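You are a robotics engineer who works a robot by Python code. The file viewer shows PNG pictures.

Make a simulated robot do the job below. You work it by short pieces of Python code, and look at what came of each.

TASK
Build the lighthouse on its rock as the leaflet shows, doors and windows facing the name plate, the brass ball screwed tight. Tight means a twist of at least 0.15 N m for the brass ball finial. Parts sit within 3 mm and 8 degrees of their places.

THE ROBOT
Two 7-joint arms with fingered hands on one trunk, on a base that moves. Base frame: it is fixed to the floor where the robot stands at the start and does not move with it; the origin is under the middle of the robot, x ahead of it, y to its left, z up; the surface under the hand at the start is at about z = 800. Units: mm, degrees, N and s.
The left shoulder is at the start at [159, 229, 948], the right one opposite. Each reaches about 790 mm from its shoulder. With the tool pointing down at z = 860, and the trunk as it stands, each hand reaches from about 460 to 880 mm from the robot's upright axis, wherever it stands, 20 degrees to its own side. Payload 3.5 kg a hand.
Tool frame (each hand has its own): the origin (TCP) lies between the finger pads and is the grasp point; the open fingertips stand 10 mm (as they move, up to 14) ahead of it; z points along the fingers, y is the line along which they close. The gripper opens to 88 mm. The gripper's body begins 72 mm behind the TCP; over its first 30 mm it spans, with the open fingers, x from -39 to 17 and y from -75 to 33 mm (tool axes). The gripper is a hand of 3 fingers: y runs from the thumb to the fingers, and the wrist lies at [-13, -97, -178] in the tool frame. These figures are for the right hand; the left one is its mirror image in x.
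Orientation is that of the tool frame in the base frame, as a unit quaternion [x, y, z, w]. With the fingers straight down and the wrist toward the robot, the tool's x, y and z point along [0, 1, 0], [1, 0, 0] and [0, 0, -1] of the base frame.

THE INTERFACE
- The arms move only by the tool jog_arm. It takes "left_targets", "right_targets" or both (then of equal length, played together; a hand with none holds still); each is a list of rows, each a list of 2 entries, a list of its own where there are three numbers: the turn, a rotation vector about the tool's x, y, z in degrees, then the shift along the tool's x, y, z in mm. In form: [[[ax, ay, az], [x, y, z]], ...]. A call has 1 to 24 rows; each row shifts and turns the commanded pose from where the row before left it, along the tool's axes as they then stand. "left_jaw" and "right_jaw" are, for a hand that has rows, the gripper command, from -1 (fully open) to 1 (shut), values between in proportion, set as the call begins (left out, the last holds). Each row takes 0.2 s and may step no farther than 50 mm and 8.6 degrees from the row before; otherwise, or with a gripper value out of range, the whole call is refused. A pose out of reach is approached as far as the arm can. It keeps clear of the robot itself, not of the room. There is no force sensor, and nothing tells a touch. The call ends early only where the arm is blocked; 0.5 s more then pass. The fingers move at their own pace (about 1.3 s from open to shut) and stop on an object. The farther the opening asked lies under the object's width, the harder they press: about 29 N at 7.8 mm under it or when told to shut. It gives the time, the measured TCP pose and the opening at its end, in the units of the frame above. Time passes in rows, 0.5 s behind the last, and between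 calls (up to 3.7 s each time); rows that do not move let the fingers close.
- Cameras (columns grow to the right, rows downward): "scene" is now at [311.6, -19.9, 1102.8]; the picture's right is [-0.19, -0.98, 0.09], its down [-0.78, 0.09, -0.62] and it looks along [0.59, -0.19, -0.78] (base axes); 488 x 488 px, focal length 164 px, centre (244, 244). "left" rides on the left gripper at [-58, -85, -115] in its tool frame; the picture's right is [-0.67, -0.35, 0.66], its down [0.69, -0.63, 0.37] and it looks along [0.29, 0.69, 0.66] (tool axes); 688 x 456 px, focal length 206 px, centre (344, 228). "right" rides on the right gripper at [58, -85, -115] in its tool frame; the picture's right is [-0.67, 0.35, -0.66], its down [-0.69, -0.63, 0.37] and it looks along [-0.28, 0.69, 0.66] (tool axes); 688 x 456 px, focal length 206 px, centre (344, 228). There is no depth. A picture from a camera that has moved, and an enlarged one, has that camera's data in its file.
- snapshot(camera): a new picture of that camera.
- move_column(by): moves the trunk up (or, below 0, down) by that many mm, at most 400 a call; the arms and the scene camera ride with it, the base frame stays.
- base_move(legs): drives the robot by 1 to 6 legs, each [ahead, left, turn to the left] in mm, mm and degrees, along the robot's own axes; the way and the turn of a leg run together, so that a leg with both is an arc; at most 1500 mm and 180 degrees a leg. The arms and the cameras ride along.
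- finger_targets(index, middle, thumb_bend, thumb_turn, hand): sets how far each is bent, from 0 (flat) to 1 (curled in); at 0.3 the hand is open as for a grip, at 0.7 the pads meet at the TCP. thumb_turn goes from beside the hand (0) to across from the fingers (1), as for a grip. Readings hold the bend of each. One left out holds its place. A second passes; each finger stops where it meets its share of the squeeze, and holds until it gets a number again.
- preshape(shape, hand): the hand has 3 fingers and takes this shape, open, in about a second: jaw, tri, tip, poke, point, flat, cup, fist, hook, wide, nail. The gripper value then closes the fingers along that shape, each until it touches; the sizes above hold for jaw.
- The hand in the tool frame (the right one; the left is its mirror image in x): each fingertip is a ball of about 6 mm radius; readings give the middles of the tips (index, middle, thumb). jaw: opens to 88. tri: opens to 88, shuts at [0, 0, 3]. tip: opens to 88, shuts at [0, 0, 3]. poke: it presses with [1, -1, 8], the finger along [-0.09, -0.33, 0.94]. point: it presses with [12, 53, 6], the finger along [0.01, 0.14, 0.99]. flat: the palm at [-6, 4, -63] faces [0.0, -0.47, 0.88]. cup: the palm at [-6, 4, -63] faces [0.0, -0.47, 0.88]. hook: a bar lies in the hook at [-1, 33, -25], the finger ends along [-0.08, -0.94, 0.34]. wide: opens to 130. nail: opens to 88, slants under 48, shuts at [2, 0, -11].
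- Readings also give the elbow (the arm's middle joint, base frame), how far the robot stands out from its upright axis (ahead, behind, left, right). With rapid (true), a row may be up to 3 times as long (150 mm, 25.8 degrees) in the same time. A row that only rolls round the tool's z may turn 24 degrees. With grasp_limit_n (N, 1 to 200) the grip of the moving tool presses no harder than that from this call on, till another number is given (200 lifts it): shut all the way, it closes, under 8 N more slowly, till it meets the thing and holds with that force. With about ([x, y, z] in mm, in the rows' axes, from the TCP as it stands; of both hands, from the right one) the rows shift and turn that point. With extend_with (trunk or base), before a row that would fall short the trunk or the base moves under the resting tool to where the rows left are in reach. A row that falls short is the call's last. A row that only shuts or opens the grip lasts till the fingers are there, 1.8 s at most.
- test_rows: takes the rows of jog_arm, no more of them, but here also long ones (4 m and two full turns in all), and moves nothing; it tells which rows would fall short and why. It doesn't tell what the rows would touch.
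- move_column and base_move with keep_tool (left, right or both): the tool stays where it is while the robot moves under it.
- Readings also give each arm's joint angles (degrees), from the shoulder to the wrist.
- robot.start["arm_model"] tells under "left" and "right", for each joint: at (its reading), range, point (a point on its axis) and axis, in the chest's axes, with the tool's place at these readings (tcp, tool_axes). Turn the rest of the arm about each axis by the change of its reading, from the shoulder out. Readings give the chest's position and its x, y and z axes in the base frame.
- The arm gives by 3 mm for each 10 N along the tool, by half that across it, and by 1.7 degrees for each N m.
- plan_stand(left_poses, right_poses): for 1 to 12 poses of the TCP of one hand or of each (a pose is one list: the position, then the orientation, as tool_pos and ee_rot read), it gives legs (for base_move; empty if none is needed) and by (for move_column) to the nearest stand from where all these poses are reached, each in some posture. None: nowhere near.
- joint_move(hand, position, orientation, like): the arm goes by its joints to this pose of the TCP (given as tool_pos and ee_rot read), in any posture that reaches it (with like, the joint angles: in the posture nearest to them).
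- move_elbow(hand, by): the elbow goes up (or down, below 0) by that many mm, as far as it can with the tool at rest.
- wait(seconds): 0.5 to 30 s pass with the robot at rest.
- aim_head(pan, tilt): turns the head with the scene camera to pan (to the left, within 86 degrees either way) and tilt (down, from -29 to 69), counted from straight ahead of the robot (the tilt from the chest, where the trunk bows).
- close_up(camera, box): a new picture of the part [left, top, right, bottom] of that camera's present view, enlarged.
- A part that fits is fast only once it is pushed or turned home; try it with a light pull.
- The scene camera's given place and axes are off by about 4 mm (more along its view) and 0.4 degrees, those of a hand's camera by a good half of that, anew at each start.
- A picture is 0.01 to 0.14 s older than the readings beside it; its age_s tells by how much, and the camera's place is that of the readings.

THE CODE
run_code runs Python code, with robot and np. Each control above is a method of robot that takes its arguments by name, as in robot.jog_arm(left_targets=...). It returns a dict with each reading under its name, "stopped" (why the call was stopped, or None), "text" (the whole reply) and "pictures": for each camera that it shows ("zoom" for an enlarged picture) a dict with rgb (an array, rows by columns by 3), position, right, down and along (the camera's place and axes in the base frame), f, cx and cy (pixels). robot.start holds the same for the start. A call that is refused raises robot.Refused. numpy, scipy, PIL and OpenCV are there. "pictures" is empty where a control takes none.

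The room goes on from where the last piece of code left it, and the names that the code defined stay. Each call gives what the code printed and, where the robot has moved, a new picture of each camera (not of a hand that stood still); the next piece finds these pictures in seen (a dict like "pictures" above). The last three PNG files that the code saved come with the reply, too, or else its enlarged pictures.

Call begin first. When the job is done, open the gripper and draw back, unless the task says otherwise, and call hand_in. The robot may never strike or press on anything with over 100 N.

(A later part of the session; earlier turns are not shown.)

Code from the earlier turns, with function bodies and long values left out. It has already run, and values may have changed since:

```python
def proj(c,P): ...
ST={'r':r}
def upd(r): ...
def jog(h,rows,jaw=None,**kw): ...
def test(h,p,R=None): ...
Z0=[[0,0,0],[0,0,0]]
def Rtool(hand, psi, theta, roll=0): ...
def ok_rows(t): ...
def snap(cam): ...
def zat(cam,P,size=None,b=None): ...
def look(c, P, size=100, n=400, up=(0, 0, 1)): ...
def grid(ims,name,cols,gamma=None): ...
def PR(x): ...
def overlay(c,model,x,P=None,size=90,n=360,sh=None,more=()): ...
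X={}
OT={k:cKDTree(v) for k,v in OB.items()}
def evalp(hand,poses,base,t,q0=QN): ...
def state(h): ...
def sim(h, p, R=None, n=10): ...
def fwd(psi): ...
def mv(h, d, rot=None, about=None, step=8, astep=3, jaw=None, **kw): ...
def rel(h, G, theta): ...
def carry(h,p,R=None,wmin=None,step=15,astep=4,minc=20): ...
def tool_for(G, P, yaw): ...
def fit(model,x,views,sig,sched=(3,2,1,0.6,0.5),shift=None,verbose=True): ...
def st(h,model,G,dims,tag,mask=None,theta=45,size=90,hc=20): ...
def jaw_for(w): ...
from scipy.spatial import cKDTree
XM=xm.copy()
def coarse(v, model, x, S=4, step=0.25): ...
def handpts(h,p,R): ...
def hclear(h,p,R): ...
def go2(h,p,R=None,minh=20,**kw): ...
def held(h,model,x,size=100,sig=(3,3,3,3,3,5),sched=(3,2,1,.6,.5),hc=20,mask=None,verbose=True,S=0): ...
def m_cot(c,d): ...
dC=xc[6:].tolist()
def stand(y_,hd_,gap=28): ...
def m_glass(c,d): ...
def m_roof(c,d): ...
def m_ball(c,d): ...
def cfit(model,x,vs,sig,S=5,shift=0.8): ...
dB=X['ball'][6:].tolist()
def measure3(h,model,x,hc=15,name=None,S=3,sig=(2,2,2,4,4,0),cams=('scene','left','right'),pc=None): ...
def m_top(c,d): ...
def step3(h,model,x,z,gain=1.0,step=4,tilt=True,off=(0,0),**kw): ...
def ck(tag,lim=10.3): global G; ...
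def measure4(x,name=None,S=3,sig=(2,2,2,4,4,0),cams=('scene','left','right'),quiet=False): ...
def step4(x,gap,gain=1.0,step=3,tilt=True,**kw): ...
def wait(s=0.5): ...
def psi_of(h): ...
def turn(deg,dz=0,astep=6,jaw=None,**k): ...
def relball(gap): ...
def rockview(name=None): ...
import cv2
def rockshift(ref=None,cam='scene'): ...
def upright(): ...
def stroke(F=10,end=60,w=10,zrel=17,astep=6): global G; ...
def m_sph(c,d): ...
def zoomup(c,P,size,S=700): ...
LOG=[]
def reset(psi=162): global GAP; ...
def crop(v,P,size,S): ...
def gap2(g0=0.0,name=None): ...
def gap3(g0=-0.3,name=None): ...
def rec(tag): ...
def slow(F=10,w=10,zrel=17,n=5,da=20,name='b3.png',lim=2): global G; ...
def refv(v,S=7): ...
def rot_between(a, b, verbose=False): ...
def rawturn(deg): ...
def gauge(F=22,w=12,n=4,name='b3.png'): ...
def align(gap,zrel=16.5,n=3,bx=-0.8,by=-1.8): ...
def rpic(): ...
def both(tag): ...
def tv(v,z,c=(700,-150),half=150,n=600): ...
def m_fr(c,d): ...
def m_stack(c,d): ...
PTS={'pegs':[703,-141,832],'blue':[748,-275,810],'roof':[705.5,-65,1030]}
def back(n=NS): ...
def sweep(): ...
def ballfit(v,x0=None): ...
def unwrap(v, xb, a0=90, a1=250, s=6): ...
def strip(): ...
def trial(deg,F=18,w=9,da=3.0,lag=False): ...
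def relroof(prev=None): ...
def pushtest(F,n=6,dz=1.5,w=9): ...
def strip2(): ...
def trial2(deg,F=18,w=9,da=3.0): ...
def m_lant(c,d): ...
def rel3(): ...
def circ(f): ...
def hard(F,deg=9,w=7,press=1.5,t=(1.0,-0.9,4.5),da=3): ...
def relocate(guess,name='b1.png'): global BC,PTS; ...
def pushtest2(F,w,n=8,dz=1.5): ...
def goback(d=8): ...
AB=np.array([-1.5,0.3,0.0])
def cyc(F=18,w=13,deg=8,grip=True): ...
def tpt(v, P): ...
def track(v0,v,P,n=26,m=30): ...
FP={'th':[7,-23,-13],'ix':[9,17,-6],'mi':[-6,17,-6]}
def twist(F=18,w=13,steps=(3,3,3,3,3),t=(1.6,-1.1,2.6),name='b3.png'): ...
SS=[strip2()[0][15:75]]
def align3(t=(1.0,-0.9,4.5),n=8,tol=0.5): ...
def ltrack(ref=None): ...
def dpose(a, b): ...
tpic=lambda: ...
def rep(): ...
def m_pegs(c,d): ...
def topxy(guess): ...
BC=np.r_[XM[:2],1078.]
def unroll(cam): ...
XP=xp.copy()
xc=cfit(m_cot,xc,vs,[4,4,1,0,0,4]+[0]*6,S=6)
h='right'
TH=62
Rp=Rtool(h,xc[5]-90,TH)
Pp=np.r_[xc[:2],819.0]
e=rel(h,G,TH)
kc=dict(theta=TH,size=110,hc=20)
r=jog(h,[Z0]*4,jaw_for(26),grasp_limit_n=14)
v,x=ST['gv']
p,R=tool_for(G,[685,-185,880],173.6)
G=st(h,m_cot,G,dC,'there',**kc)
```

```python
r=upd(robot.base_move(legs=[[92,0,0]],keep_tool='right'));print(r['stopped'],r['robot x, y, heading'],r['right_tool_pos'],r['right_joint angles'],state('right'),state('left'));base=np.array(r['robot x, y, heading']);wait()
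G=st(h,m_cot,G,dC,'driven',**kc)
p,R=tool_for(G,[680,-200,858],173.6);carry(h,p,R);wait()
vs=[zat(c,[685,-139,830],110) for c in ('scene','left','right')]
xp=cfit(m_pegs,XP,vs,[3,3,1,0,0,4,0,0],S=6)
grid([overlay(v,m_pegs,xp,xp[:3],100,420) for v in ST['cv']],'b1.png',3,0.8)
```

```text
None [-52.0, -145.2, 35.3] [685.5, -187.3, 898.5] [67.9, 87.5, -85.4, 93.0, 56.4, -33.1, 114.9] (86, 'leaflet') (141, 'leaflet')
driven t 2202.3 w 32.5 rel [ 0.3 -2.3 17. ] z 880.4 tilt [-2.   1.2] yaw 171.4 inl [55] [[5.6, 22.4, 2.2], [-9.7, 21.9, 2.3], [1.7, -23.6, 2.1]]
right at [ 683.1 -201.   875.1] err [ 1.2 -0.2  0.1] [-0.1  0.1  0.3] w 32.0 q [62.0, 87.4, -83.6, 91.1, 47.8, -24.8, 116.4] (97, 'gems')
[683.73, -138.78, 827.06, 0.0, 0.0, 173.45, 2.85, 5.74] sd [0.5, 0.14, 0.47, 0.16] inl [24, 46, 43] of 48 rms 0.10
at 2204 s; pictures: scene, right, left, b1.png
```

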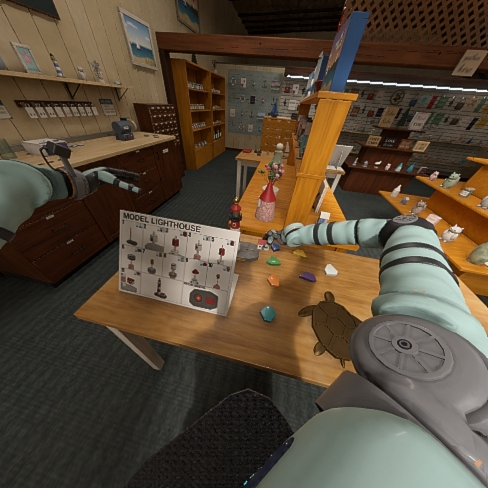

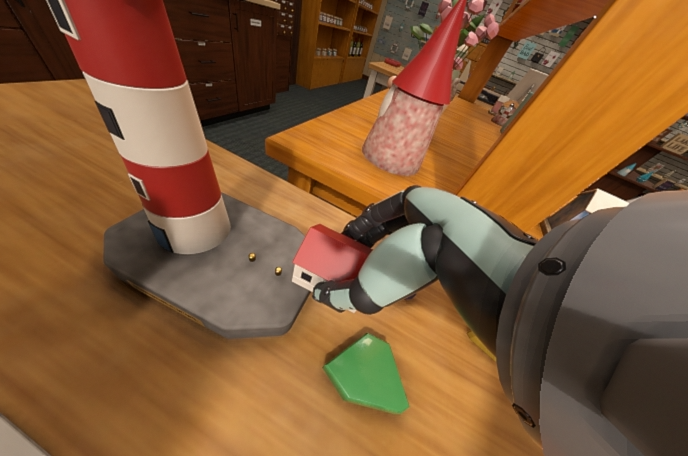

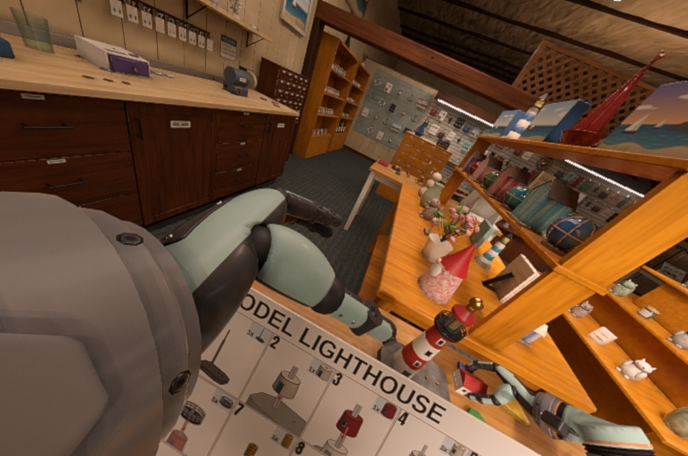

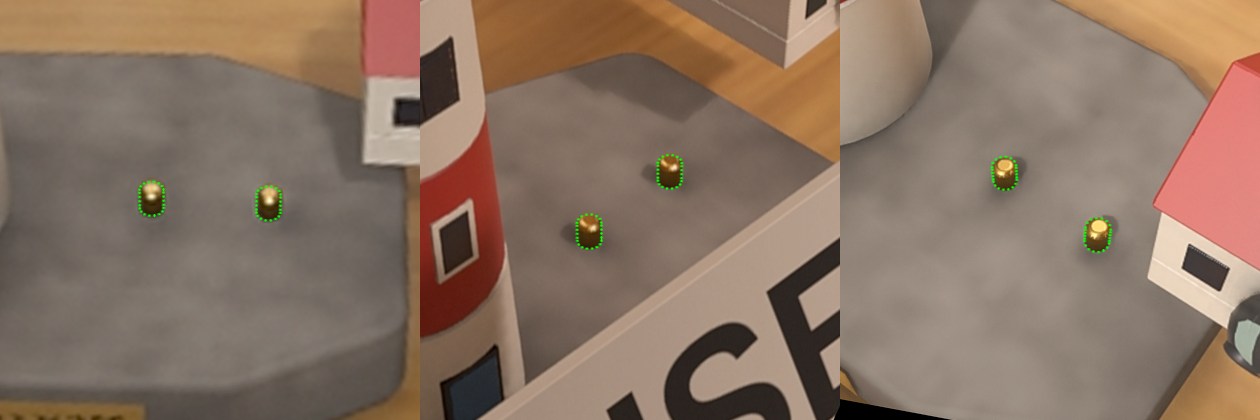

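```python
XP=xp.copy()
def pegreg(c,size=190):
    v=zat(c,[688,-130,835],size);o,r_,u,s=coarse(v,m_pegs,XP,3);v=dict(v,position=v['position']-o[0]*r_-o[1]*u)
    fit(m_pegs,XP,[v],[0]*8,(1,.6,.4),shift=[0.7],verbose=False);print(c,o,ST['inl']);return dict(v,position=v['position']+ST['sh'][0])
VR={c:pegreg(c) for c in ('scene','left','right')}
def tv2(v,z=827,half=110,n=440):
    a=(np.arange(n)+.5)/n*2*half-half;U,V_=np.meshgrid(a,a-30,indexing='ij');p,R=PR(np.r_[XP[:6]]);P=p+U.reshape(-1,1)*R[:,0]+V_.reshape(-1,1)*R[:,1];P[:,2]=z
    uv=proj(v,P).reshape(n,n,2).astype(np.float32)-0.5;return cv2.remap(v['rgb'],uv[...,0],uv[...,1],cv2.INTER_CUBIC)
grid([tv2(VR[c]) for c in VR],'b2.png',3,0.7)
```

```text
scene [-0.5 -0.8] [17]
left [ 0.  -0.8] [39]
right [ 0.  -0.2] [34]
at 2204 s; pictures: b2.png
```

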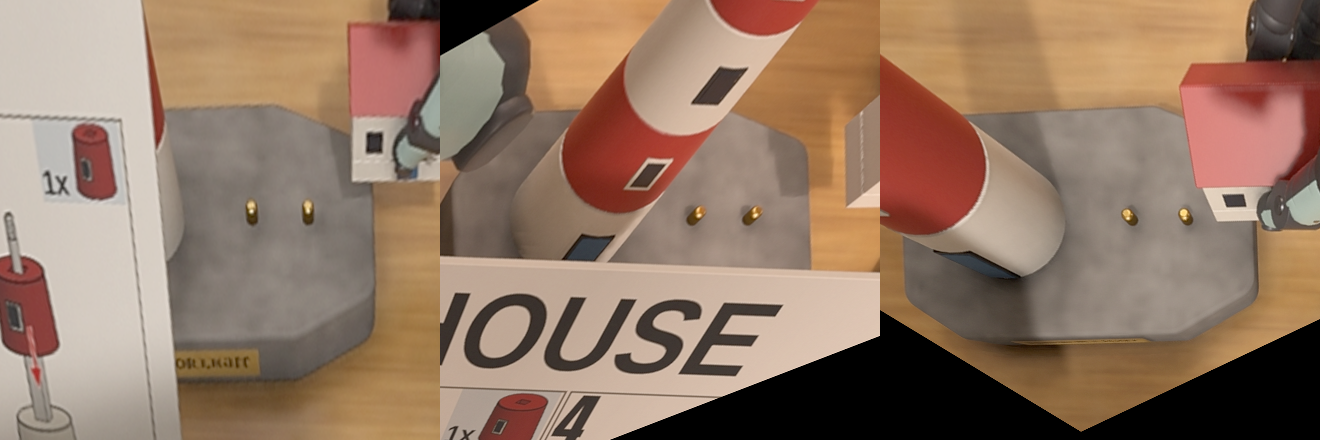

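```python
def m_st2(c,d): return m_stack(c,d)[:6]
XS={}
for c in ('left','right'):
    xs=np.r_[XM[0],XM[1],826.5,0,0,0,0,42,84,126];xs=fit(m_st2,xs,[VR[c]],[2,2,.5,0,0,0,0,.5,0,0],(2,1.5,1,.6,.5));XS[c]=xs
TS0=cv2.cvtColor(tv2(VR['scene'],n=880),cv2.COLOR_RGB2GRAY)
def regv(c):
    v=zat(c,[688,-130,835],190)
    if c=='scene':
        g=cv2.cvtColor(tv2(v,n=880),cv2.COLOR_RGB2GRAY);m=30;r0,r1,c0,c1=620,790,370,780
        C=cv2.matchTemplate(g[r0-m:r1+m,c0-m:c1+m],TS0[r0:r1,c0:c1],cv2.TM_CCOEFF_NORMED);j,i=np.unravel_index(C.argmax(),C.shape);sub=lambda c:0.5*(c[0]-c[2])/(c[0]-2*c[1]+c[2])
        R=PR(XP[:6])[1];d=(R[:,0]*(j-m+sub(C[j-1:j+2,i]))+R[:,1]*(i-m+sub(C[j,i-1:i+2])))/4
        return dict(v,position=v['position']-d),round(float(C.max()),2)
    o,r_,u,s=coarse(v,m_st2,XS[c],4);v=dict(v,position=v['position']-o[0]*r_-o[1]*u)
    fit(m_st2,XS[c],[v],[0]*10,(1,.6,.4),shift=[0.7],verbose=False);return dict(v,position=v['position']+ST['sh'][0]),ST['inl'][0]
def meas(x,name='b1.png',S=4):
    vs,q=zip(*[regv(c) for c in ('scene','left','right')]);x=np.array(x,float);A=[np.eye(3)/4];b=[np.zeros(3)]
    for v in vs:
        o,r_,u,s=coarse(v,m_cot,x,S);A+=[r_[None]/.3,u[None]/.4];b+=[[o[0]/.3],[o[1]/.4]]
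    x[:3]+=np.linalg.lstsq(np.vstack(A),np.concatenate(b),rcond=None)[0]
    x=fit(m_cot,x,vs,[2,2,2,3,3,3]+[0]*6,(1.5,1,.6,.5,.4),shift=[0.15,0.2,0.3],verbose=False);R=PR(XP[:6])[1];d=R.T@(x[:3]-XP[:3])
    print('off (front,right,up)',np.round(d,2).tolist(),'tilt',x[3:5],'dyaw %.1f'%((x[5]-XP[5]+180)%360-180),'inl',ST['inl'],'ref',q,'w',ST['r']['right_gripper_width'])
    if name: grid([overlay(v,m_cot,x,XP[:3]+[0,0,22],110,460,s,more=[(m_pegs,XP)]) for v,s in zip(vs,ST['sh'])],name,3,0.8)
    return x
G=st(h,m_cot,G,dC,'pre',**kc);x=meas(ST['gv'][1],None)
def stepc(x,gap,gain=1.0,step=3,**k):
    d=np.r_[(XP[:2]-x[:2])*gain,XP[2]+gap-x[2]];rot=np.r_[-x[3:5],(XP[5]-x[5]+180)%360-180]*gain
    mv(h,d,rot,about=x[:3],step=step,astep=2);wait();xn=x.copy();xn[:3]+=d;xn[3:6]+=rot;return meas(xn,**k)
x=stepc(x,25,step=8,name=None);x=stepc(x,14)
```

```text
[692.68, -62.76, 826.52, 0.0, 0.0, 0.0, 0.0, 42.39, 84.0, 126.0] sd [0.26, 0.26, 0.41, 0.23] inl [47] of 88 rms 0.10
[692.57, -62.58, 826.26, 0.0, 0.0, 0.0, 0.0, 41.8, 84.0, 126.0] sd [0.16, 0.19, 0.32, 0.15] inl [59] of 88 rms 0.10
pre t 2204.3 w 32.0 rel [ 0.  -1.9 17.7] z 856.0 tilt [ 0.3 -1.2] yaw 175.3 inl [51] [[4.4, 21.2, 3.3], [-9.5, 21.4, 3.2], [-0.5, -23.8, 2.7]]
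off (front,right,up) [-3.59, 60.91, 31.19] tilt [ 0.8 -0.9] dyaw 1.7 inl [30, 82, 44] ref (1.0, 49, 60) w 32.0
off (front,right,up) [0.31, 0.05, 25.08] tilt [ 0.3 -0. ] dyaw 0.8 inl [39, 82, 46] ref (0.95, 49, 79) w 32.1
off (front,right,up) [0.15, -0.02, 14.2] tilt [0.1 0.3] dyaw -0.2 inl [47, 85, 46] ref (0.95, 46, 75) w 32.1
at 2208 s; pictures: scene, right, b1.png
```

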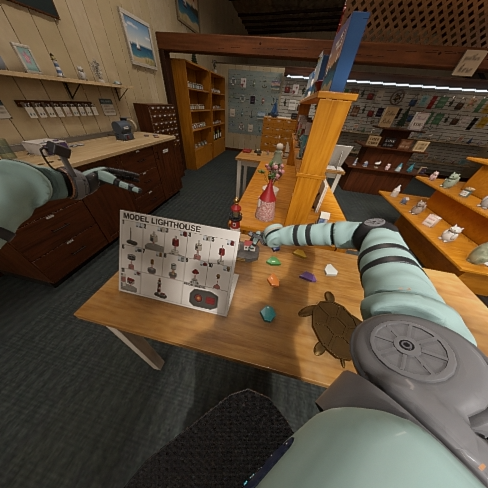

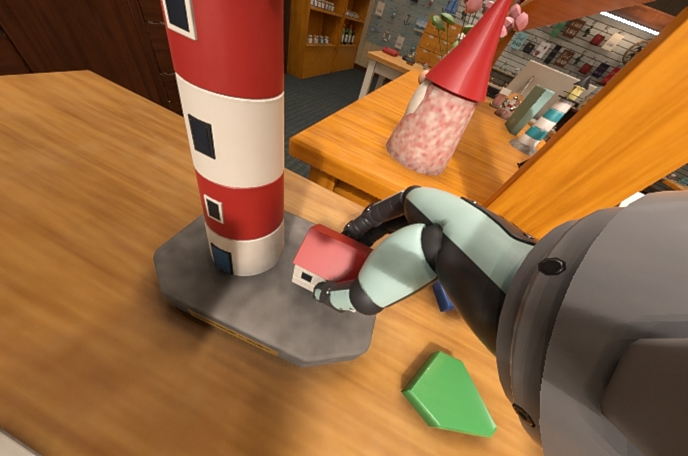

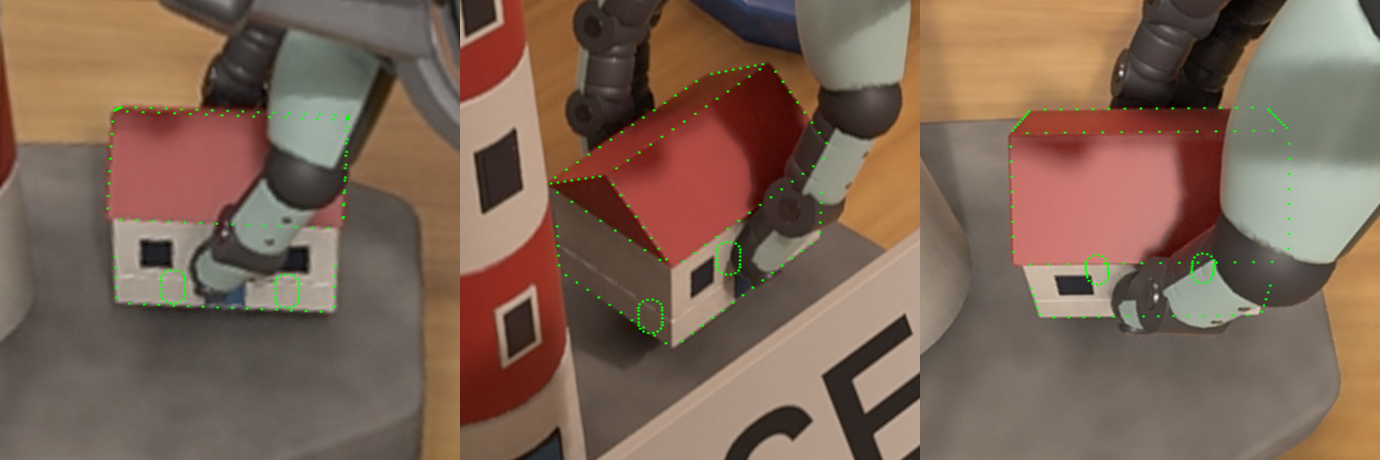

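```python
for gap in (9.5,7.5,5.5,3.5,1.5):
    x=stepc(x,gap,gain=0.7)
    if x[2]-XP[2]>gap+1.3 or np.abs(x[3:5]).max()>3: print('held up');break
```

```text
off (front,right,up) [-0.01, 0.42, 9.8] tilt [ 0.1 -0. ] dyaw -0.1 inl [51, 80, 42] ref (0.95, 45, 80) w 32.1
off (front,right,up) [-0.41, -0.51, 7.52] tilt [ 0.3 -0.1] dyaw 0.1 inl [52, 81, 53] ref (0.95, 49, 82) w 32.1
off (front,right,up) [-0.13, -0.22, 5.38] tilt [ 0.2 -0.1] dyaw -0.1 inl [50, 81, 51] ref (0.95, 49, 72) w 32.1
off (front,right,up) [-0.23, 0.35, 3.23] tilt [-0.5 -0.4] dyaw 0.3 inl [47, 80, 50] ref (0.96, 52, 81) w 32.1
off (front,right,up) [-0.27, -0.26, 1.32] tilt [-0.9 -0.5] dyaw 0.6 inl [41, 75, 50] ref (0.96, 50, 74) w 32.1
at 2214 s; pictures: scene, right, b1.png
```

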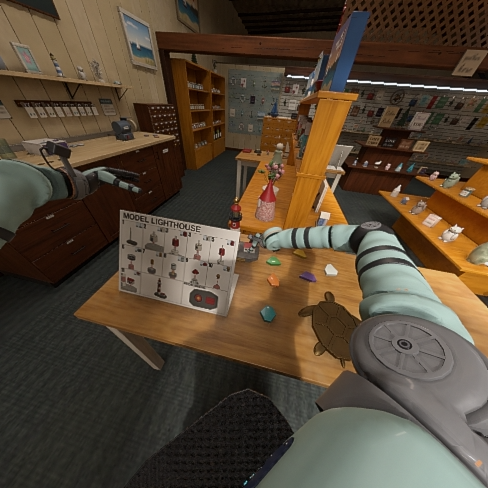

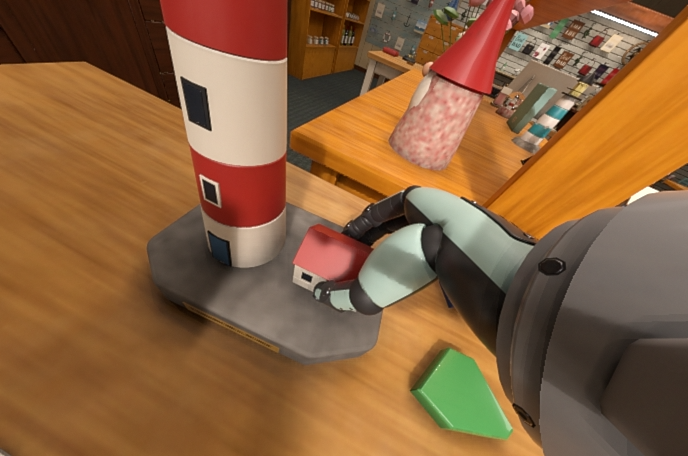

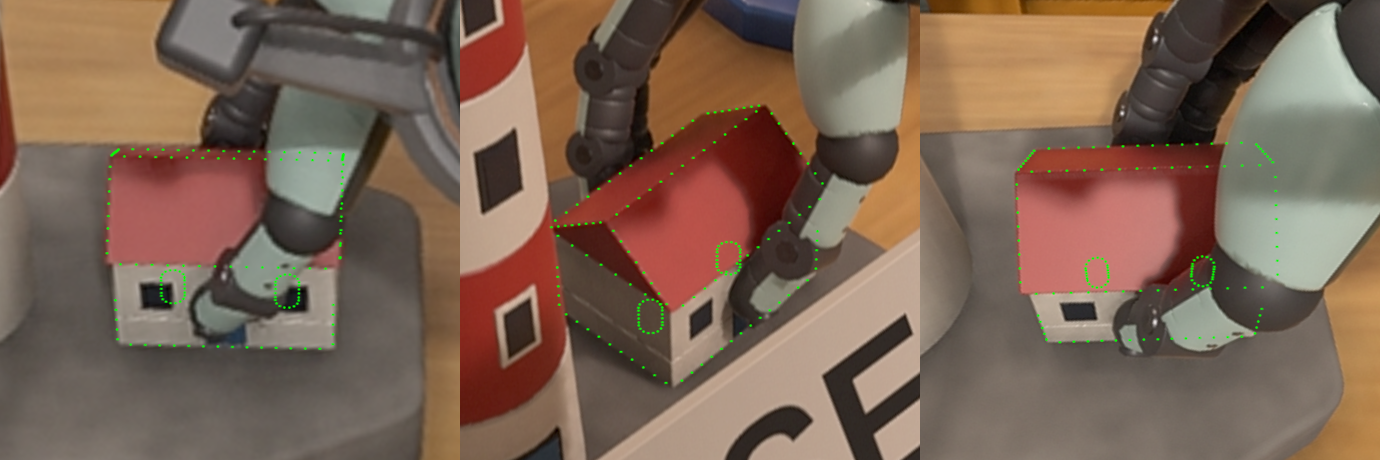

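```python
x=stepc(x,0,gain=0.7,name=None)
for i in range(3):
    r=mv(h,[0,0,-1.5]);wait();x=meas(x,S=2);print(r['stopped'],r['right_tool_pos'])
```

```text
off (front,right,up) [-0.22, -0.08, -0.41] tilt [-0.4  0.2] dyaw 0.2 inl [47, 74, 50] ref (0.96, 48, 81) w 32.1
off (front,right,up) [-0.19, 0.08, -0.76] tilt [0.2 0.1] dyaw 0.0 inl [44, 71, 48] ref (0.95, 47, 74) w 32.1
None [686.0, -139.1, 843.1]
off (front,right,up) [-0.2, 0.08, -0.72] tilt [0.1 0.1] dyaw -0.0 inl [44, 78, 50] ref (0.96, 48, 77) w 32.6
None [686.0, -139.1, 842.9]
off (front,right,up) [-0.37, -0.07, -0.84] tilt [0.3 0.1] dyaw 0.0 inl [44, 72, 47] ref (0.95, 50, 75) w 32.6
None [686.2, -139.3, 842.6]
at 2218 s; pictures: scene, right, b1.png
```

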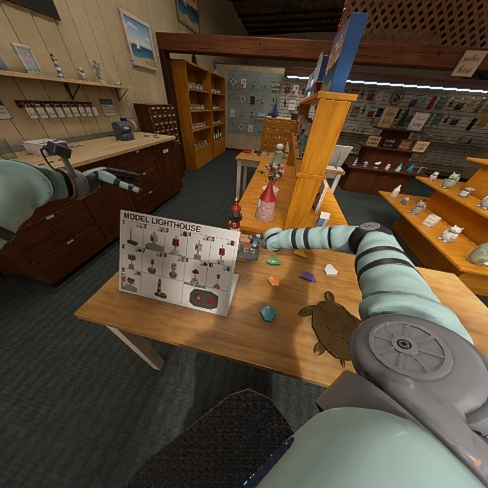

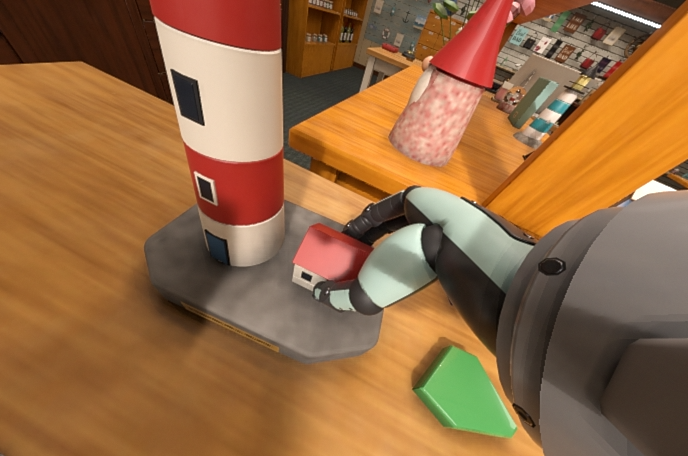

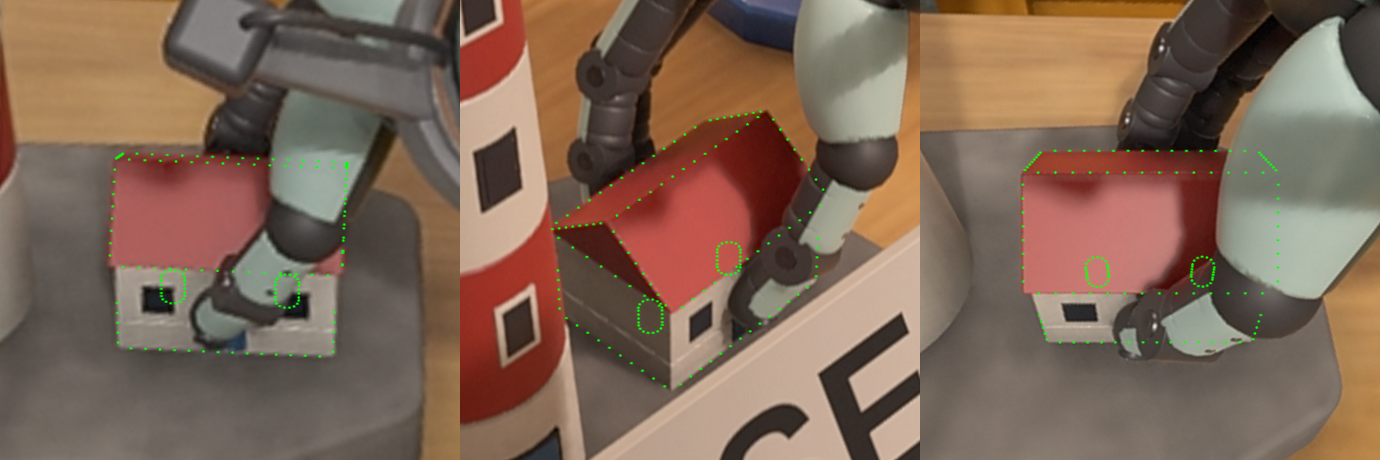

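```python
mv(h,[0,0,4.0]);wait();x=meas(x,None,2)
for i in range(2):
    r=mv(h,[0,0,1.2]);wait();x=meas(x,S=2);print(r['right_tool_pos'])
    if x[2]-XP[2]>0.3: break
```

```text
off (front,right,up) [-0.43, 0.03, -0.73] tilt [ 0.5 -0.1] dyaw -0.1 inl [46, 81, 49] ref (0.96, 53, 76) w 32.6
off (front,right,up) [-0.36, 0.17, 0.12] tilt [ 2.1 -0.2] dyaw 0.1 inl [39, 83, 53] ref (0.96, 55, 79) w 32.6
[686.5, -139.9, 845.1]
off (front,right,up) [-0.39, 0.4, 1.05] tilt [ 2.4 -0.6] dyaw 0.1 inl [40, 85, 53] ref (0.96, 53, 73) w 32.5
[685.5, -140.4, 845.6]
at 2221 s; pictures: scene, b1.png
```

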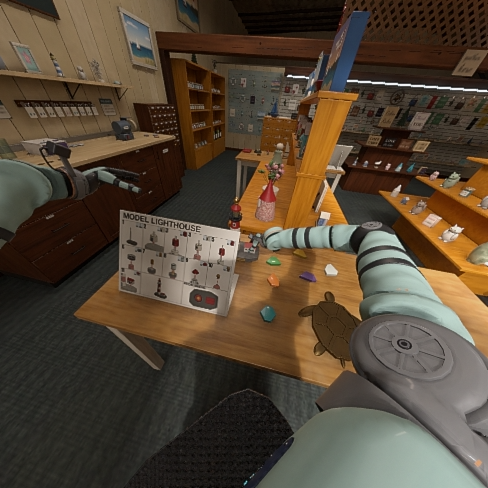

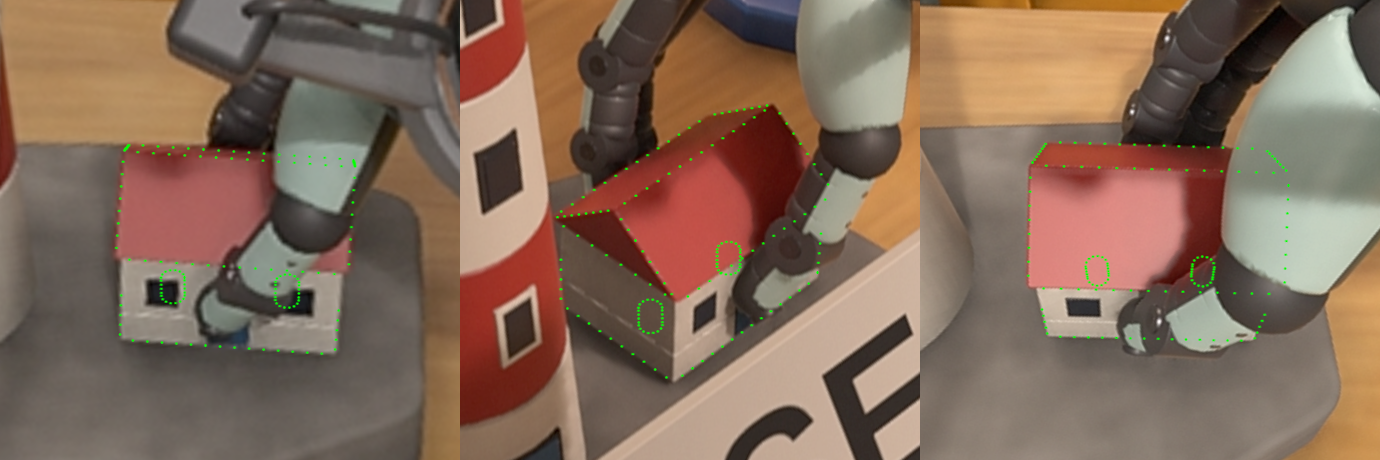

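```python
x=stepc(x,-0.8,gain=0.8,name=None);mv(h,[0,0,-3]);wait();x=meas(x,None,2);mv(h,[0,0,2.2]);wait();x=meas(x,None,2)
r=jog(h,[Z0]*4,jaw_for(42),grasp_limit_n=5);r=jog(h,[Z0]*2,jaw_for(62));print(r['right_gripper_width']);x=meas(x,None,2)
mv(h,[0,-10,45],step=8);mv(h,[0,-25,25],step=12);wait();x=meas(x,'b1.png',2)
```

```text
off (front,right,up) [-0.33, 0.05, 0.22] tilt [-1.5  0.5] dyaw -0.5 inl [48, 84, 50] ref (0.94, 49, 81) w 32.5
off (front,right,up) [-0.25, 0.04, -0.86] tilt [0.2 0.3] dyaw -0.5 inl [45, 76, 45] ref (0.95, 53, 80) w 32.7
off (front,right,up) [-0.3, -0.04, -0.74] tilt [-0.   0.4] dyaw -0.3 inl [49, 81, 49] ref (0.95, 49, 82) w 32.7
61.2
off (front,right,up) [-0.36, -0.19, -0.92] tilt [0.4 0. ] dyaw 0.4 inl [49, 81, 52] ref (0.94, 50, 74) w 61.2
off (front,right,up) [-0.25, -0.11, -0.87] tilt [0.  0.1] dyaw 0.2 inl [69, 104, 80] ref (0.97, 54, 66) w 61.3
at 2229 s; pictures: scene, right, b1.png
```

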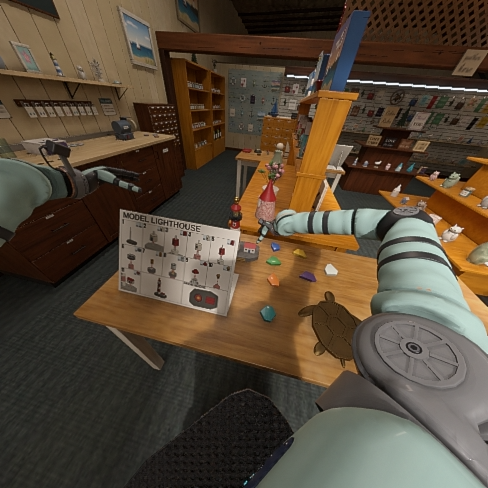

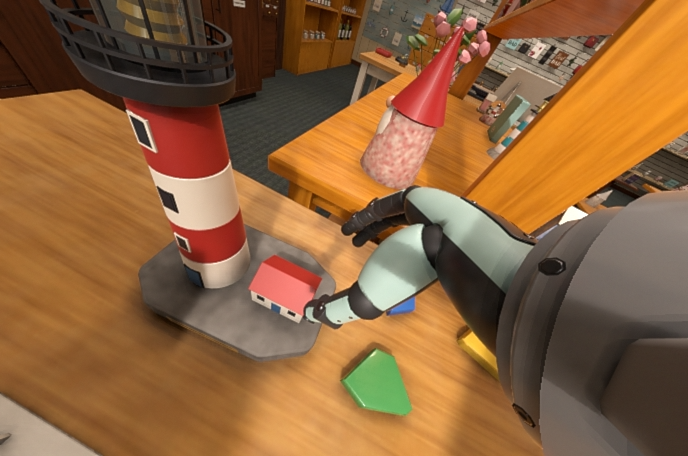

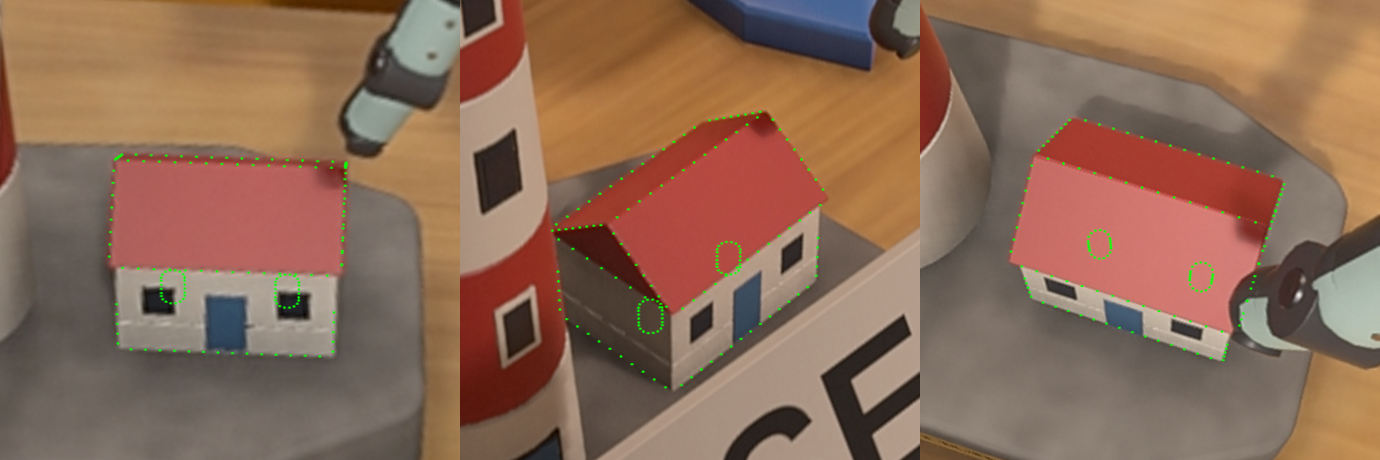

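```python
pts=np.array([PR(x)[0]+PR(x)[1]@[a,b_,z] for a in (-20,0,20) for b_ in (-27,-13,0,13,27) for z in (0,14,28)]+[PR(x)[0]+PR(x)[1]@[0,b_,43] for b_ in (-27,-13,0,13,27)]);OT['cottage']=cKDTree(pts);X['cot_seated']=x.copy()
go2(h,[690,-190,1020],Rtool(h,100,70));go2(h,[690,-160,1140],Rtool(h,135,88));R1=Rtool(h,152,90)
go2(h,np.array([XM[0],XM[1],1135])-R1@[1.5,-1,0],R1);jog(h,[Z0],jaw_for(44),grasp_limit_n=18);wait();a=rel3();print(a)
mv(h,[0,0,-(a[0][2]-22)]);wait();a=rel3();print(a);jog(h,[[[0,0,0],[a[0][0]-1.6,a[0][1]+1,10]]]);wait();print(rel3())
print(align3((1.6,-1.0,1.2)));goback(0);print(rel3(),psi_of(h),gap3(-0.3,'b1.png'))
grid([SS[0],SS[1],strip2()[0][15:75]],'b2.png',1,0.7)
```

```text
right at [ 690.2 -190.9 1020.8] err [ 0.2 -0.9  0.8] rot err [0.  0.1 0.2] w 61.3 q [79.8, 92.9, -80.9, 87.9, 102.2, -45.0, 61.5] elbow [389.9, -461.4, 1233.3]
   clearance (126, 'leaflet')
right at [ 691.7 -160.8 1140.2] err [ 1.7 -0.8  0.2] rot err [ 0.2 -0.1 -0. ] w 61.3 q [91.8, 84.2, -70.1, 71.0, 124.3, -76.1, 20.4] elbow [409.3, -418.3, 1252.6]
   clearance (158, 'mast')
right at [ 694.4  -62.  1133.2] err [ 0.1  0.6 -1.8] rot err [-0.2  0.1 -0.4] w 61.3 q [94.9, 66.1, -68.9, 53.7, 128.4, -80.3, 4.4] elbow [434.3, -327.9, 1248.7]
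   clearance (110, 'mast')
(array([-0.8, -2.1, 53.9]), 97)
(array([ 0.5, -1.5, 22.8]), 88)
(array([-0.2, -0.7, 12.7]), 85)
[ 1.8 -1.2  1.1]
(array([ 1.3, -1.2,  1.5]), 67) 151.87180548767446 ball-roof [0.15, 0.48, 0.01]  gal-roof [-0.0, 0.65, 0.15]  ball-gal z 65.30 inl [31, 40] [38, 63] [92, 94]
at 2243 s; pictures: scene, right, b1.png, b2.png
```

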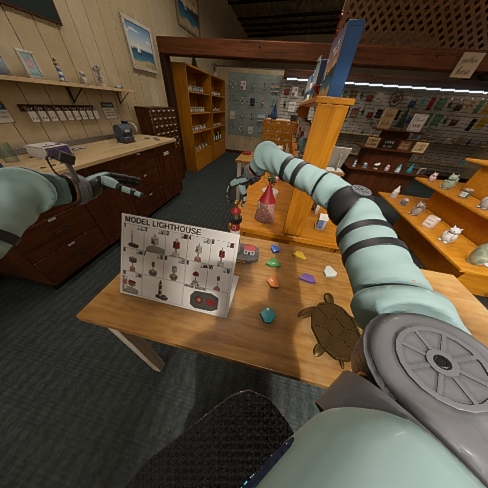

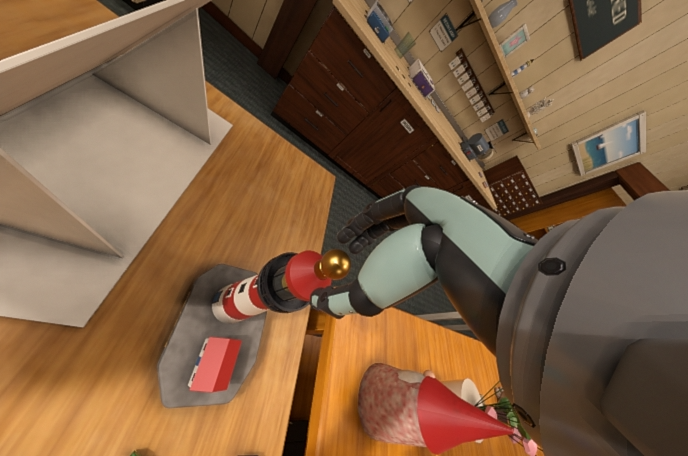

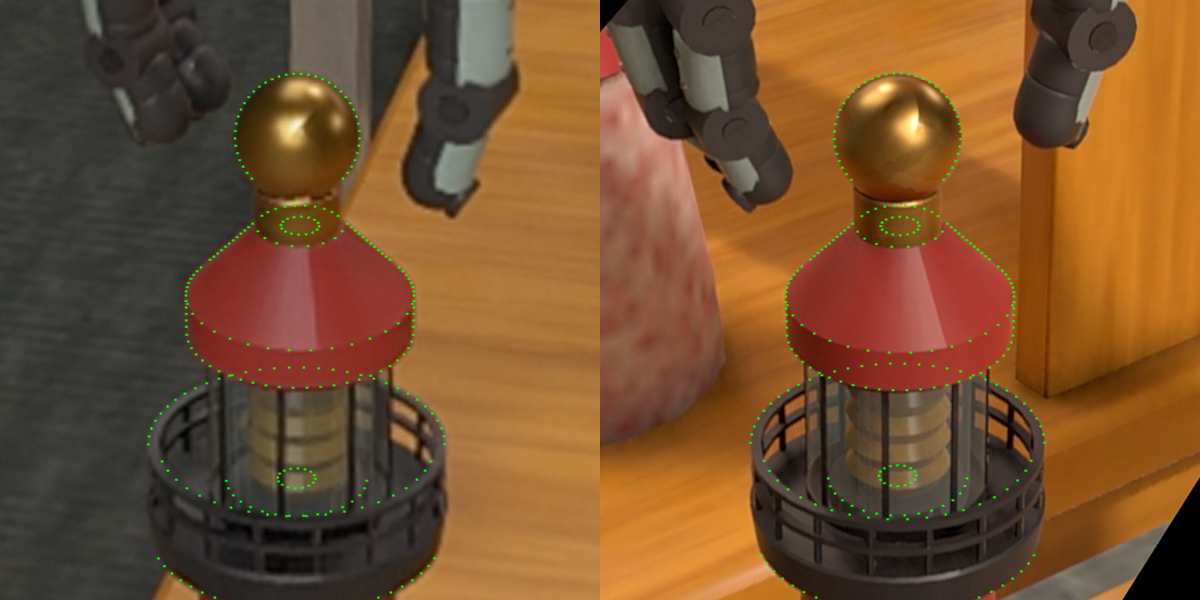

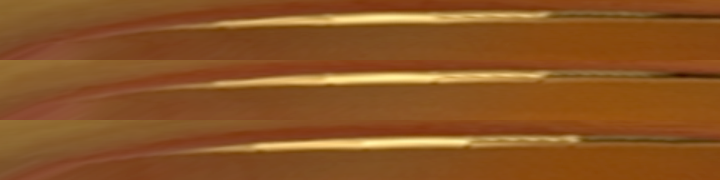

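```python
for i in range(2): print(gap3(0),gap2(0))
old=[l for l in LOG if l[0] in ('t1681','t1712','t1741')];print([l[0] for l in LOG])
def ballcrop(v,guess):
    xb=np.r_[guess,0,0,0,dB];o,r_,u,s=coarse(v,m_sph,xb,9);return crop(v,xb[:3]+o[0]*r_+o[1]*u+[0,0,8],44,340)
ims=[ballcrop(l[k],[694,-66,1060]) for k in (2,3) for l in old]
new=[ballcrop(zat(c,BC-[0,0,3],30),[XM[0],XM[1],1060]) for c in ('left','right')]
grid(ims[:3]+new[:1]+ims[3:]+new[1:],'b2.png',4,0.7)
```

```text
ball-roof [0.17, 0.47, 0.0]  gal-roof [-0.01, 0.66, 0.15]  ball-gal z 65.30 inl [30, 40] [37, 64] [92, 93] (array([0.1, 0.5]), np.float64(-0.01), [30, 40], [86, 95, 69])
ball-roof [0.2, 0.45, -0.03]  gal-roof [-0.01, 0.67, 0.12]  ball-gal z 65.29 inl [30, 40] [38, 67] [88, 94] (array([0.1, 0.5]), np.float64(-0.01), [29, 40], [90, 90, 69])
['start', 't1668', 't1681', 't1696', 't1712', 'now', 't1727', 't1741']
at 2243 s; pictures: b2.png
```

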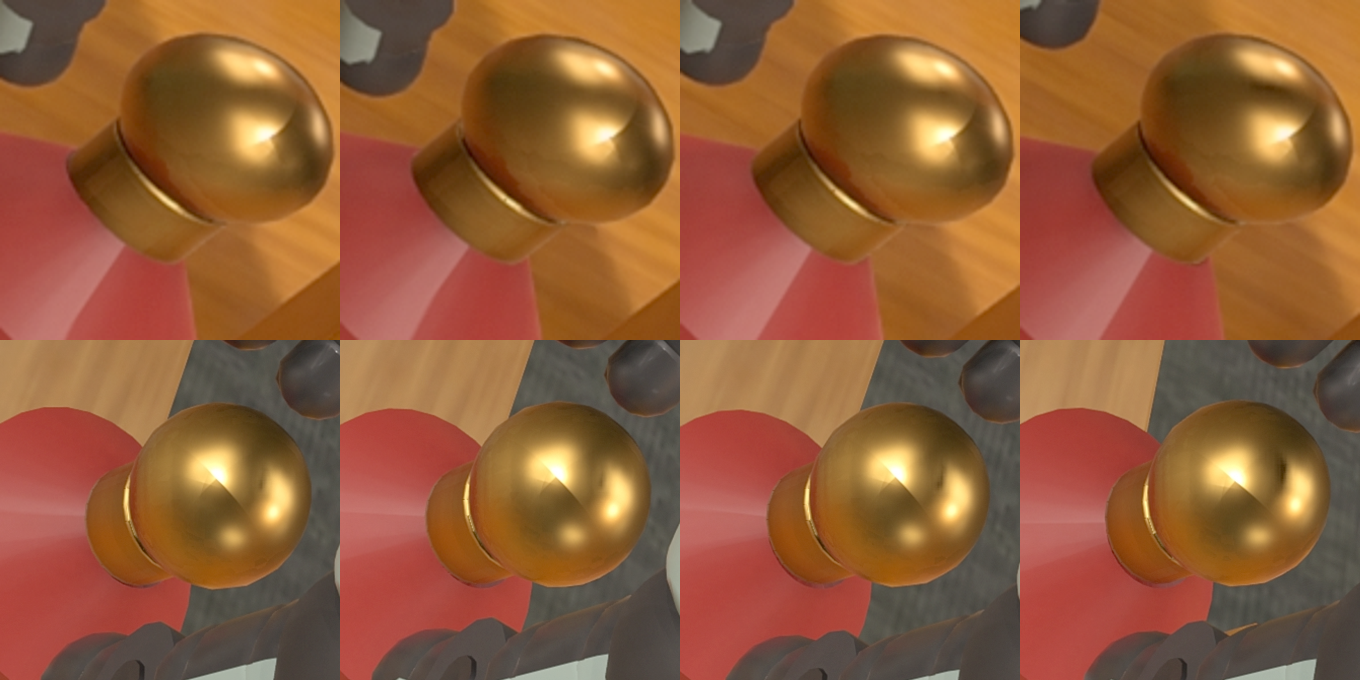

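```python
b=snap('right');UB=proj(b,BC);PTS['pegs']=[684,-139,860];PTS['roof']=[XM[0],XM[1],1030]
def twist2(F=18,w=13,steps=(3,3,3,3,3),t=(1.6,-1.0,1.3),name='b3.png'):
    goback(0);a=align3(t,tol=0.55);RS=rockshift();S=[strip2()[0][15:75]]
    r=jog('right',[Z0]*5,jaw_for(w),grasp_limit_n=F);v0=rpic();V=[v0];c=rel3()[0];print('grip',a,c,r['right_gripper_width'],r['right_fingertips']);done=0
    if abs(c[0]-a[0])>2 or c[2]>4.2: steps=();print('bad grip')
    for d in steps:
        r=rawturn(d);done+=d;v=rpic();V.append(v);T={k:track(v0,v,P) for k,P in FP.items()};c=rel3()[0];S.append(strip2()[0][15:75])
        print(done,' '.join('%s %s(%.2f)'%(k,*T[k]) for k in T),'ball',c,r['right_gripper_width'],r['right_fingertips'])
        if T['th'][0][0]>1.2 or abs(c[0]-a[0])>2.5: print('stop');break
    wait();c0=snap('right');jog('right',[Z0]*2,jaw_for(36));wait()
    with np.printoptions(precision=2): print('spring-back',rot_between(c0,snap('right')))
    k=int(np.ceil((done+4)/7));jog('right',[[[0,0,-(done+4)/k],[0,0,0]]]*k,about=AB.tolist());rawturn(4);wait();print(rockshift(RS));S.append(strip2()[0][15:75])
    grid(S,'b2.png',1,0.7)
twist2(16,13,(4,4,4,4,5))
```

```text
grip [ 1.7 -0.5  1.3] [ 0.9 -0.5  2. ] 16.9 [[6.0, 14.8, 4.3], [-9.6, 12.8, 2.4], [0.1, -14.4, 1.9]]
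4 th [-0.5  0.1](0.99) ix [ 0.2 -0.3](0.97) mi [-0.1 -0.3](0.99) ball [ 0.9 -0.7  1.6] 16.7 [[6.4, 14.3, 4.7], [-9.6, 12.8, 2.4], [0.1, -14.4, 1.9]]
8 th [-1.3  0.2](0.98) ix [ 0.6 -0.6](0.95) mi [-0.4 -0.4](0.97) ball [ 0.6 -0.5  1.3] 16.9 [[6.9, 14.2, 2.8], [-10.1, 11.7, 3.4], [-1.3, -13.6, 2.0]]
12 th [-1.7  0.2](0.97) ix [-0.1 -0.9](0.91) mi [-0.8 -1. ](0.95) ball [ 0.4 -0.9  0.8] 16.0 [[5.4, 13.3, 2.6], [-10.1, 11.7, 3.4], [-1.8, -13.7, 2.0]]
16 th [-1.5 -0.2](0.95) ix [-0.3 -1.3](0.87) mi [ 0.  -1.3](0.95) ball [ 0.7 -1.5  0.6] 16.0 [[5.4, 13.3, 2.6], [-9.4, 11.8, 2.8], [-2.3, -14.9, 1.7]]
21 th [-1.3  0.2](0.92) ix [ 0.  -1.4](0.85) mi [ 0.6 -1.8](0.57) ball [ 1.3 -1.1  0.2] 15.0 [[6.0, 12.8, 4.1], [-9.4, 11.8, 2.8], [-0.8, -14.2, 1.4]]
spring-back (array([-0.06, -0.  ,  0.08]), 116)
pegs [-0.6  0.2](0.96) blue [ 1. -5.](0.99) roof [-0.3 -0.7](0.96)
at 2256 s; pictures: scene, right, b2.png
```

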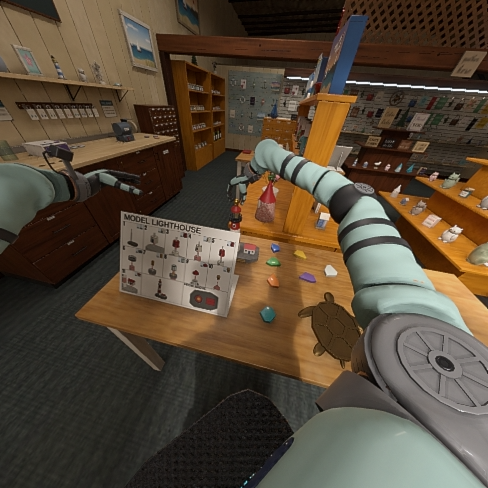

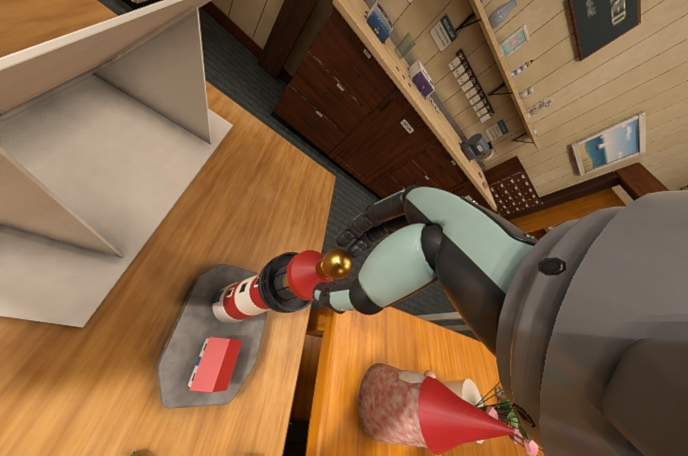

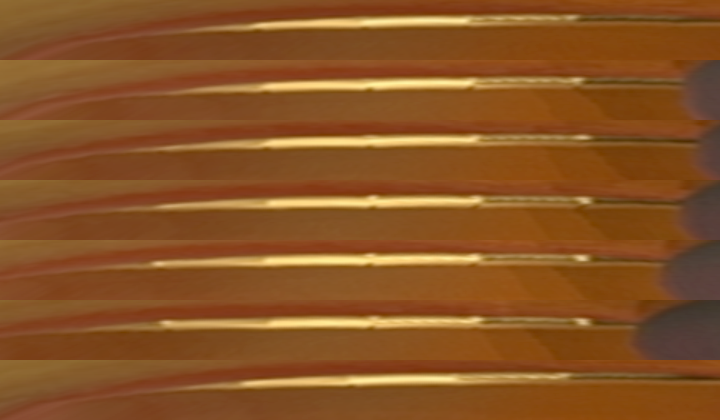

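```python
twist2(25,11,(5,5,5,5),t=(1.8,-1.0,1.0));print(gap3(0))
```

```text
grip [ 1.5 -1.1  1.3] [ 1.8 -0.5 -0.6] 14.2 [[4.9, 13.6, 4.0], [-10.3, 10.2, 3.3], [-0.9, -13.9, 1.1]]
5 th [0.8 0.1](0.98) ix [-0.2 -0.2](0.91) mi [ 0.6 -0.2](0.99) ball [ 1.8 -1.3 -1.3] 14.1 [[6.5, 12.9, 2.8], [-8.8, 9.9, 2.9], [0.0, -13.4, 1.6]]
10 th [ 0.6 -0. ](0.97) ix [ 0.3 -0.5](0.91) mi [0.3 0.2](0.99) ball [ 1.6 -1.3 -1.1] 14.8 [[6.5, 12.9, 2.8], [-9.1, 10.7, 1.9], [-0.5, -13.8, 1.3]]
15 th [0.5 0.1](0.96) ix [-0.9 -0.3](0.85) mi [ 0.3 -0. ](0.96) ball [ 2.  -1.4 -1.2] 14.3 [[4.1, 12.9, 2.7], [-9.3, 10.7, 2.1], [-0.5, -13.8, 1.3]]
20 th [ 0.2 -0.2](0.93) ix [ 0.4 -1. ](0.83) mi [0.4 0. ](0.54) ball [ 2.5 -1.9 -1.3] 14.2 [[5.3, 11.7, 2.5], [-9.3, 10.7, 2.1], [-0.5, -13.8, 1.3]]
spring-back (array([-0.04,  0.03,  0.06]), 116)
pegs [-0.4  0.1](0.99) blue [ 0.4 -2. ](0.99) roof [-0.4 -0.4](0.98)
ball-roof [0.22, 0.4, -0.04]  gal-roof [0.0, 0.68, 0.13]  ball-gal z 65.27 inl [24, 38] [36, 65] [100, 96]
at 2273 s; pictures: scene, b2.png
```

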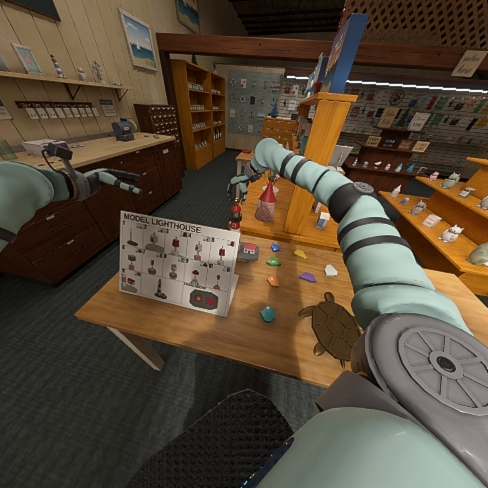

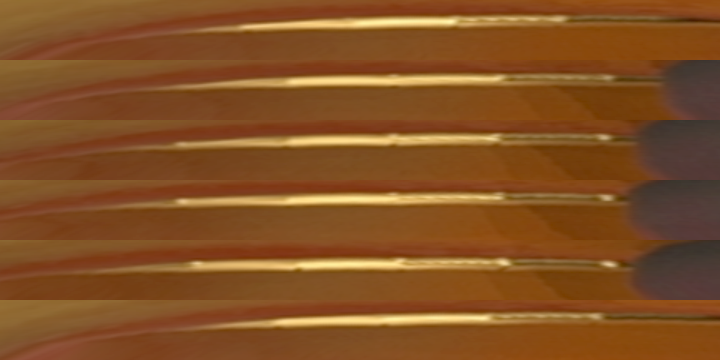

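```python
jog(h,[Z0],jaw_for(50));mv(h,[0,0,50],step=12);wait()
base=np.array(ST['r']['robot x, y, heading']);q0=np.array(ST['r']['right_joint angles']);Pb=np.r_[XM[:2],1078.]
for th in (10,20):
  for psi in (60,75,90,105):
    ps=[(Pb-fwd(psi)*70+[0,0,40],Rtool(h,psi,th+20)),(Pb-fwd(psi)*45,Rtool(h,psi,th)),(Pb,Rtool(h,psi,th)),(Pb,Rtool(h,psi-12,th))]
    o=evalp(h,ps,base,240,np.array([60,80,-60,85,90,-20,60.]));S_=handpts(h,*ps[2])
    print(th,psi,[(a[1],a[2]) for a in o],o[2][0].round(),hclear(h,*ps[2]),{k:round((t.query(S_[:,:3])[0]-S_[:,3]).min()) for k,t in OT.items() if k in('leaflet','upright')})
```

```text
10 60 [(31, (102, 'leaflet')), (34, (41, 'table')), (35, (26, 'leaflet')), (27, (-8, 'leaflet'))] [ 38.  12.  24. 102.  20. -60.  98.] (28, 'mast') {'leaflet': 102, 'upright': 224}
10 75 [(41, (125, 'mast')), (43, (82, 'gems')), (48, (44, 'mast')), (37, (35, 'leaflet'))] [ 33.  30.  16.  96.  47. -54.  93.] (28, 'mast') {'leaflet': 116, 'upright': 214}
10 90 [(55, (125, 'mast')), (58, (84, 'mast')), (59, (44, 'mast')), (50, (44, 'mast'))] [ 35.  62. -13.  85.  85. -24.  76.] (28, 'mast') {'leaflet': 121, 'upright': 204}
10 105 [(51, (125, 'mast')), (60, (85, 'mast')), (54, (44, 'mast')), (51, (44, 'mast'))] [ 46.  31.  30.  70.  96. -79.  52.] (28, 'mast') {'leaflet': 124, 'upright': 200}
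20 60 [(28, (110, 'leaflet')), (34, (59, 'table')), (37, (33, 'leaflet')), (29, (7, 'leaflet'))] [ 41.  14.  23. 102.  22. -75.  99.] (28, 'mast') {'leaflet': 104, 'upright': 224}
20 75 [(42, (125, 'mast')), (43, (88, 'mast')), (48, (46, 'mast')), (41, (42, 'leaflet'))] [ 36.  37.  11.  96.  48. -64.  99.] (28, 'mast') {'leaflet': 118, 'upright': 215}
20 90 [(55, (125, 'mast')), (56, (88, 'mast')), (57, (46, 'mast')), (49, (46, 'mast'))] [ 46.  76. -34.  87.  82. -21.  88.] (28, 'mast') {'leaflet': 121, 'upright': 206}
20 105 [(50, (125, 'mast')), (59, (88, 'mast')), (62, (46, 'mast')), (60, (46, 'mast'))] [ 45.  39.  20.  71.  95. -77.  55.] (28, 'mast') {'leaflet': 124, 'upright': 203}
at 2276 s; pictures: scene, right
```

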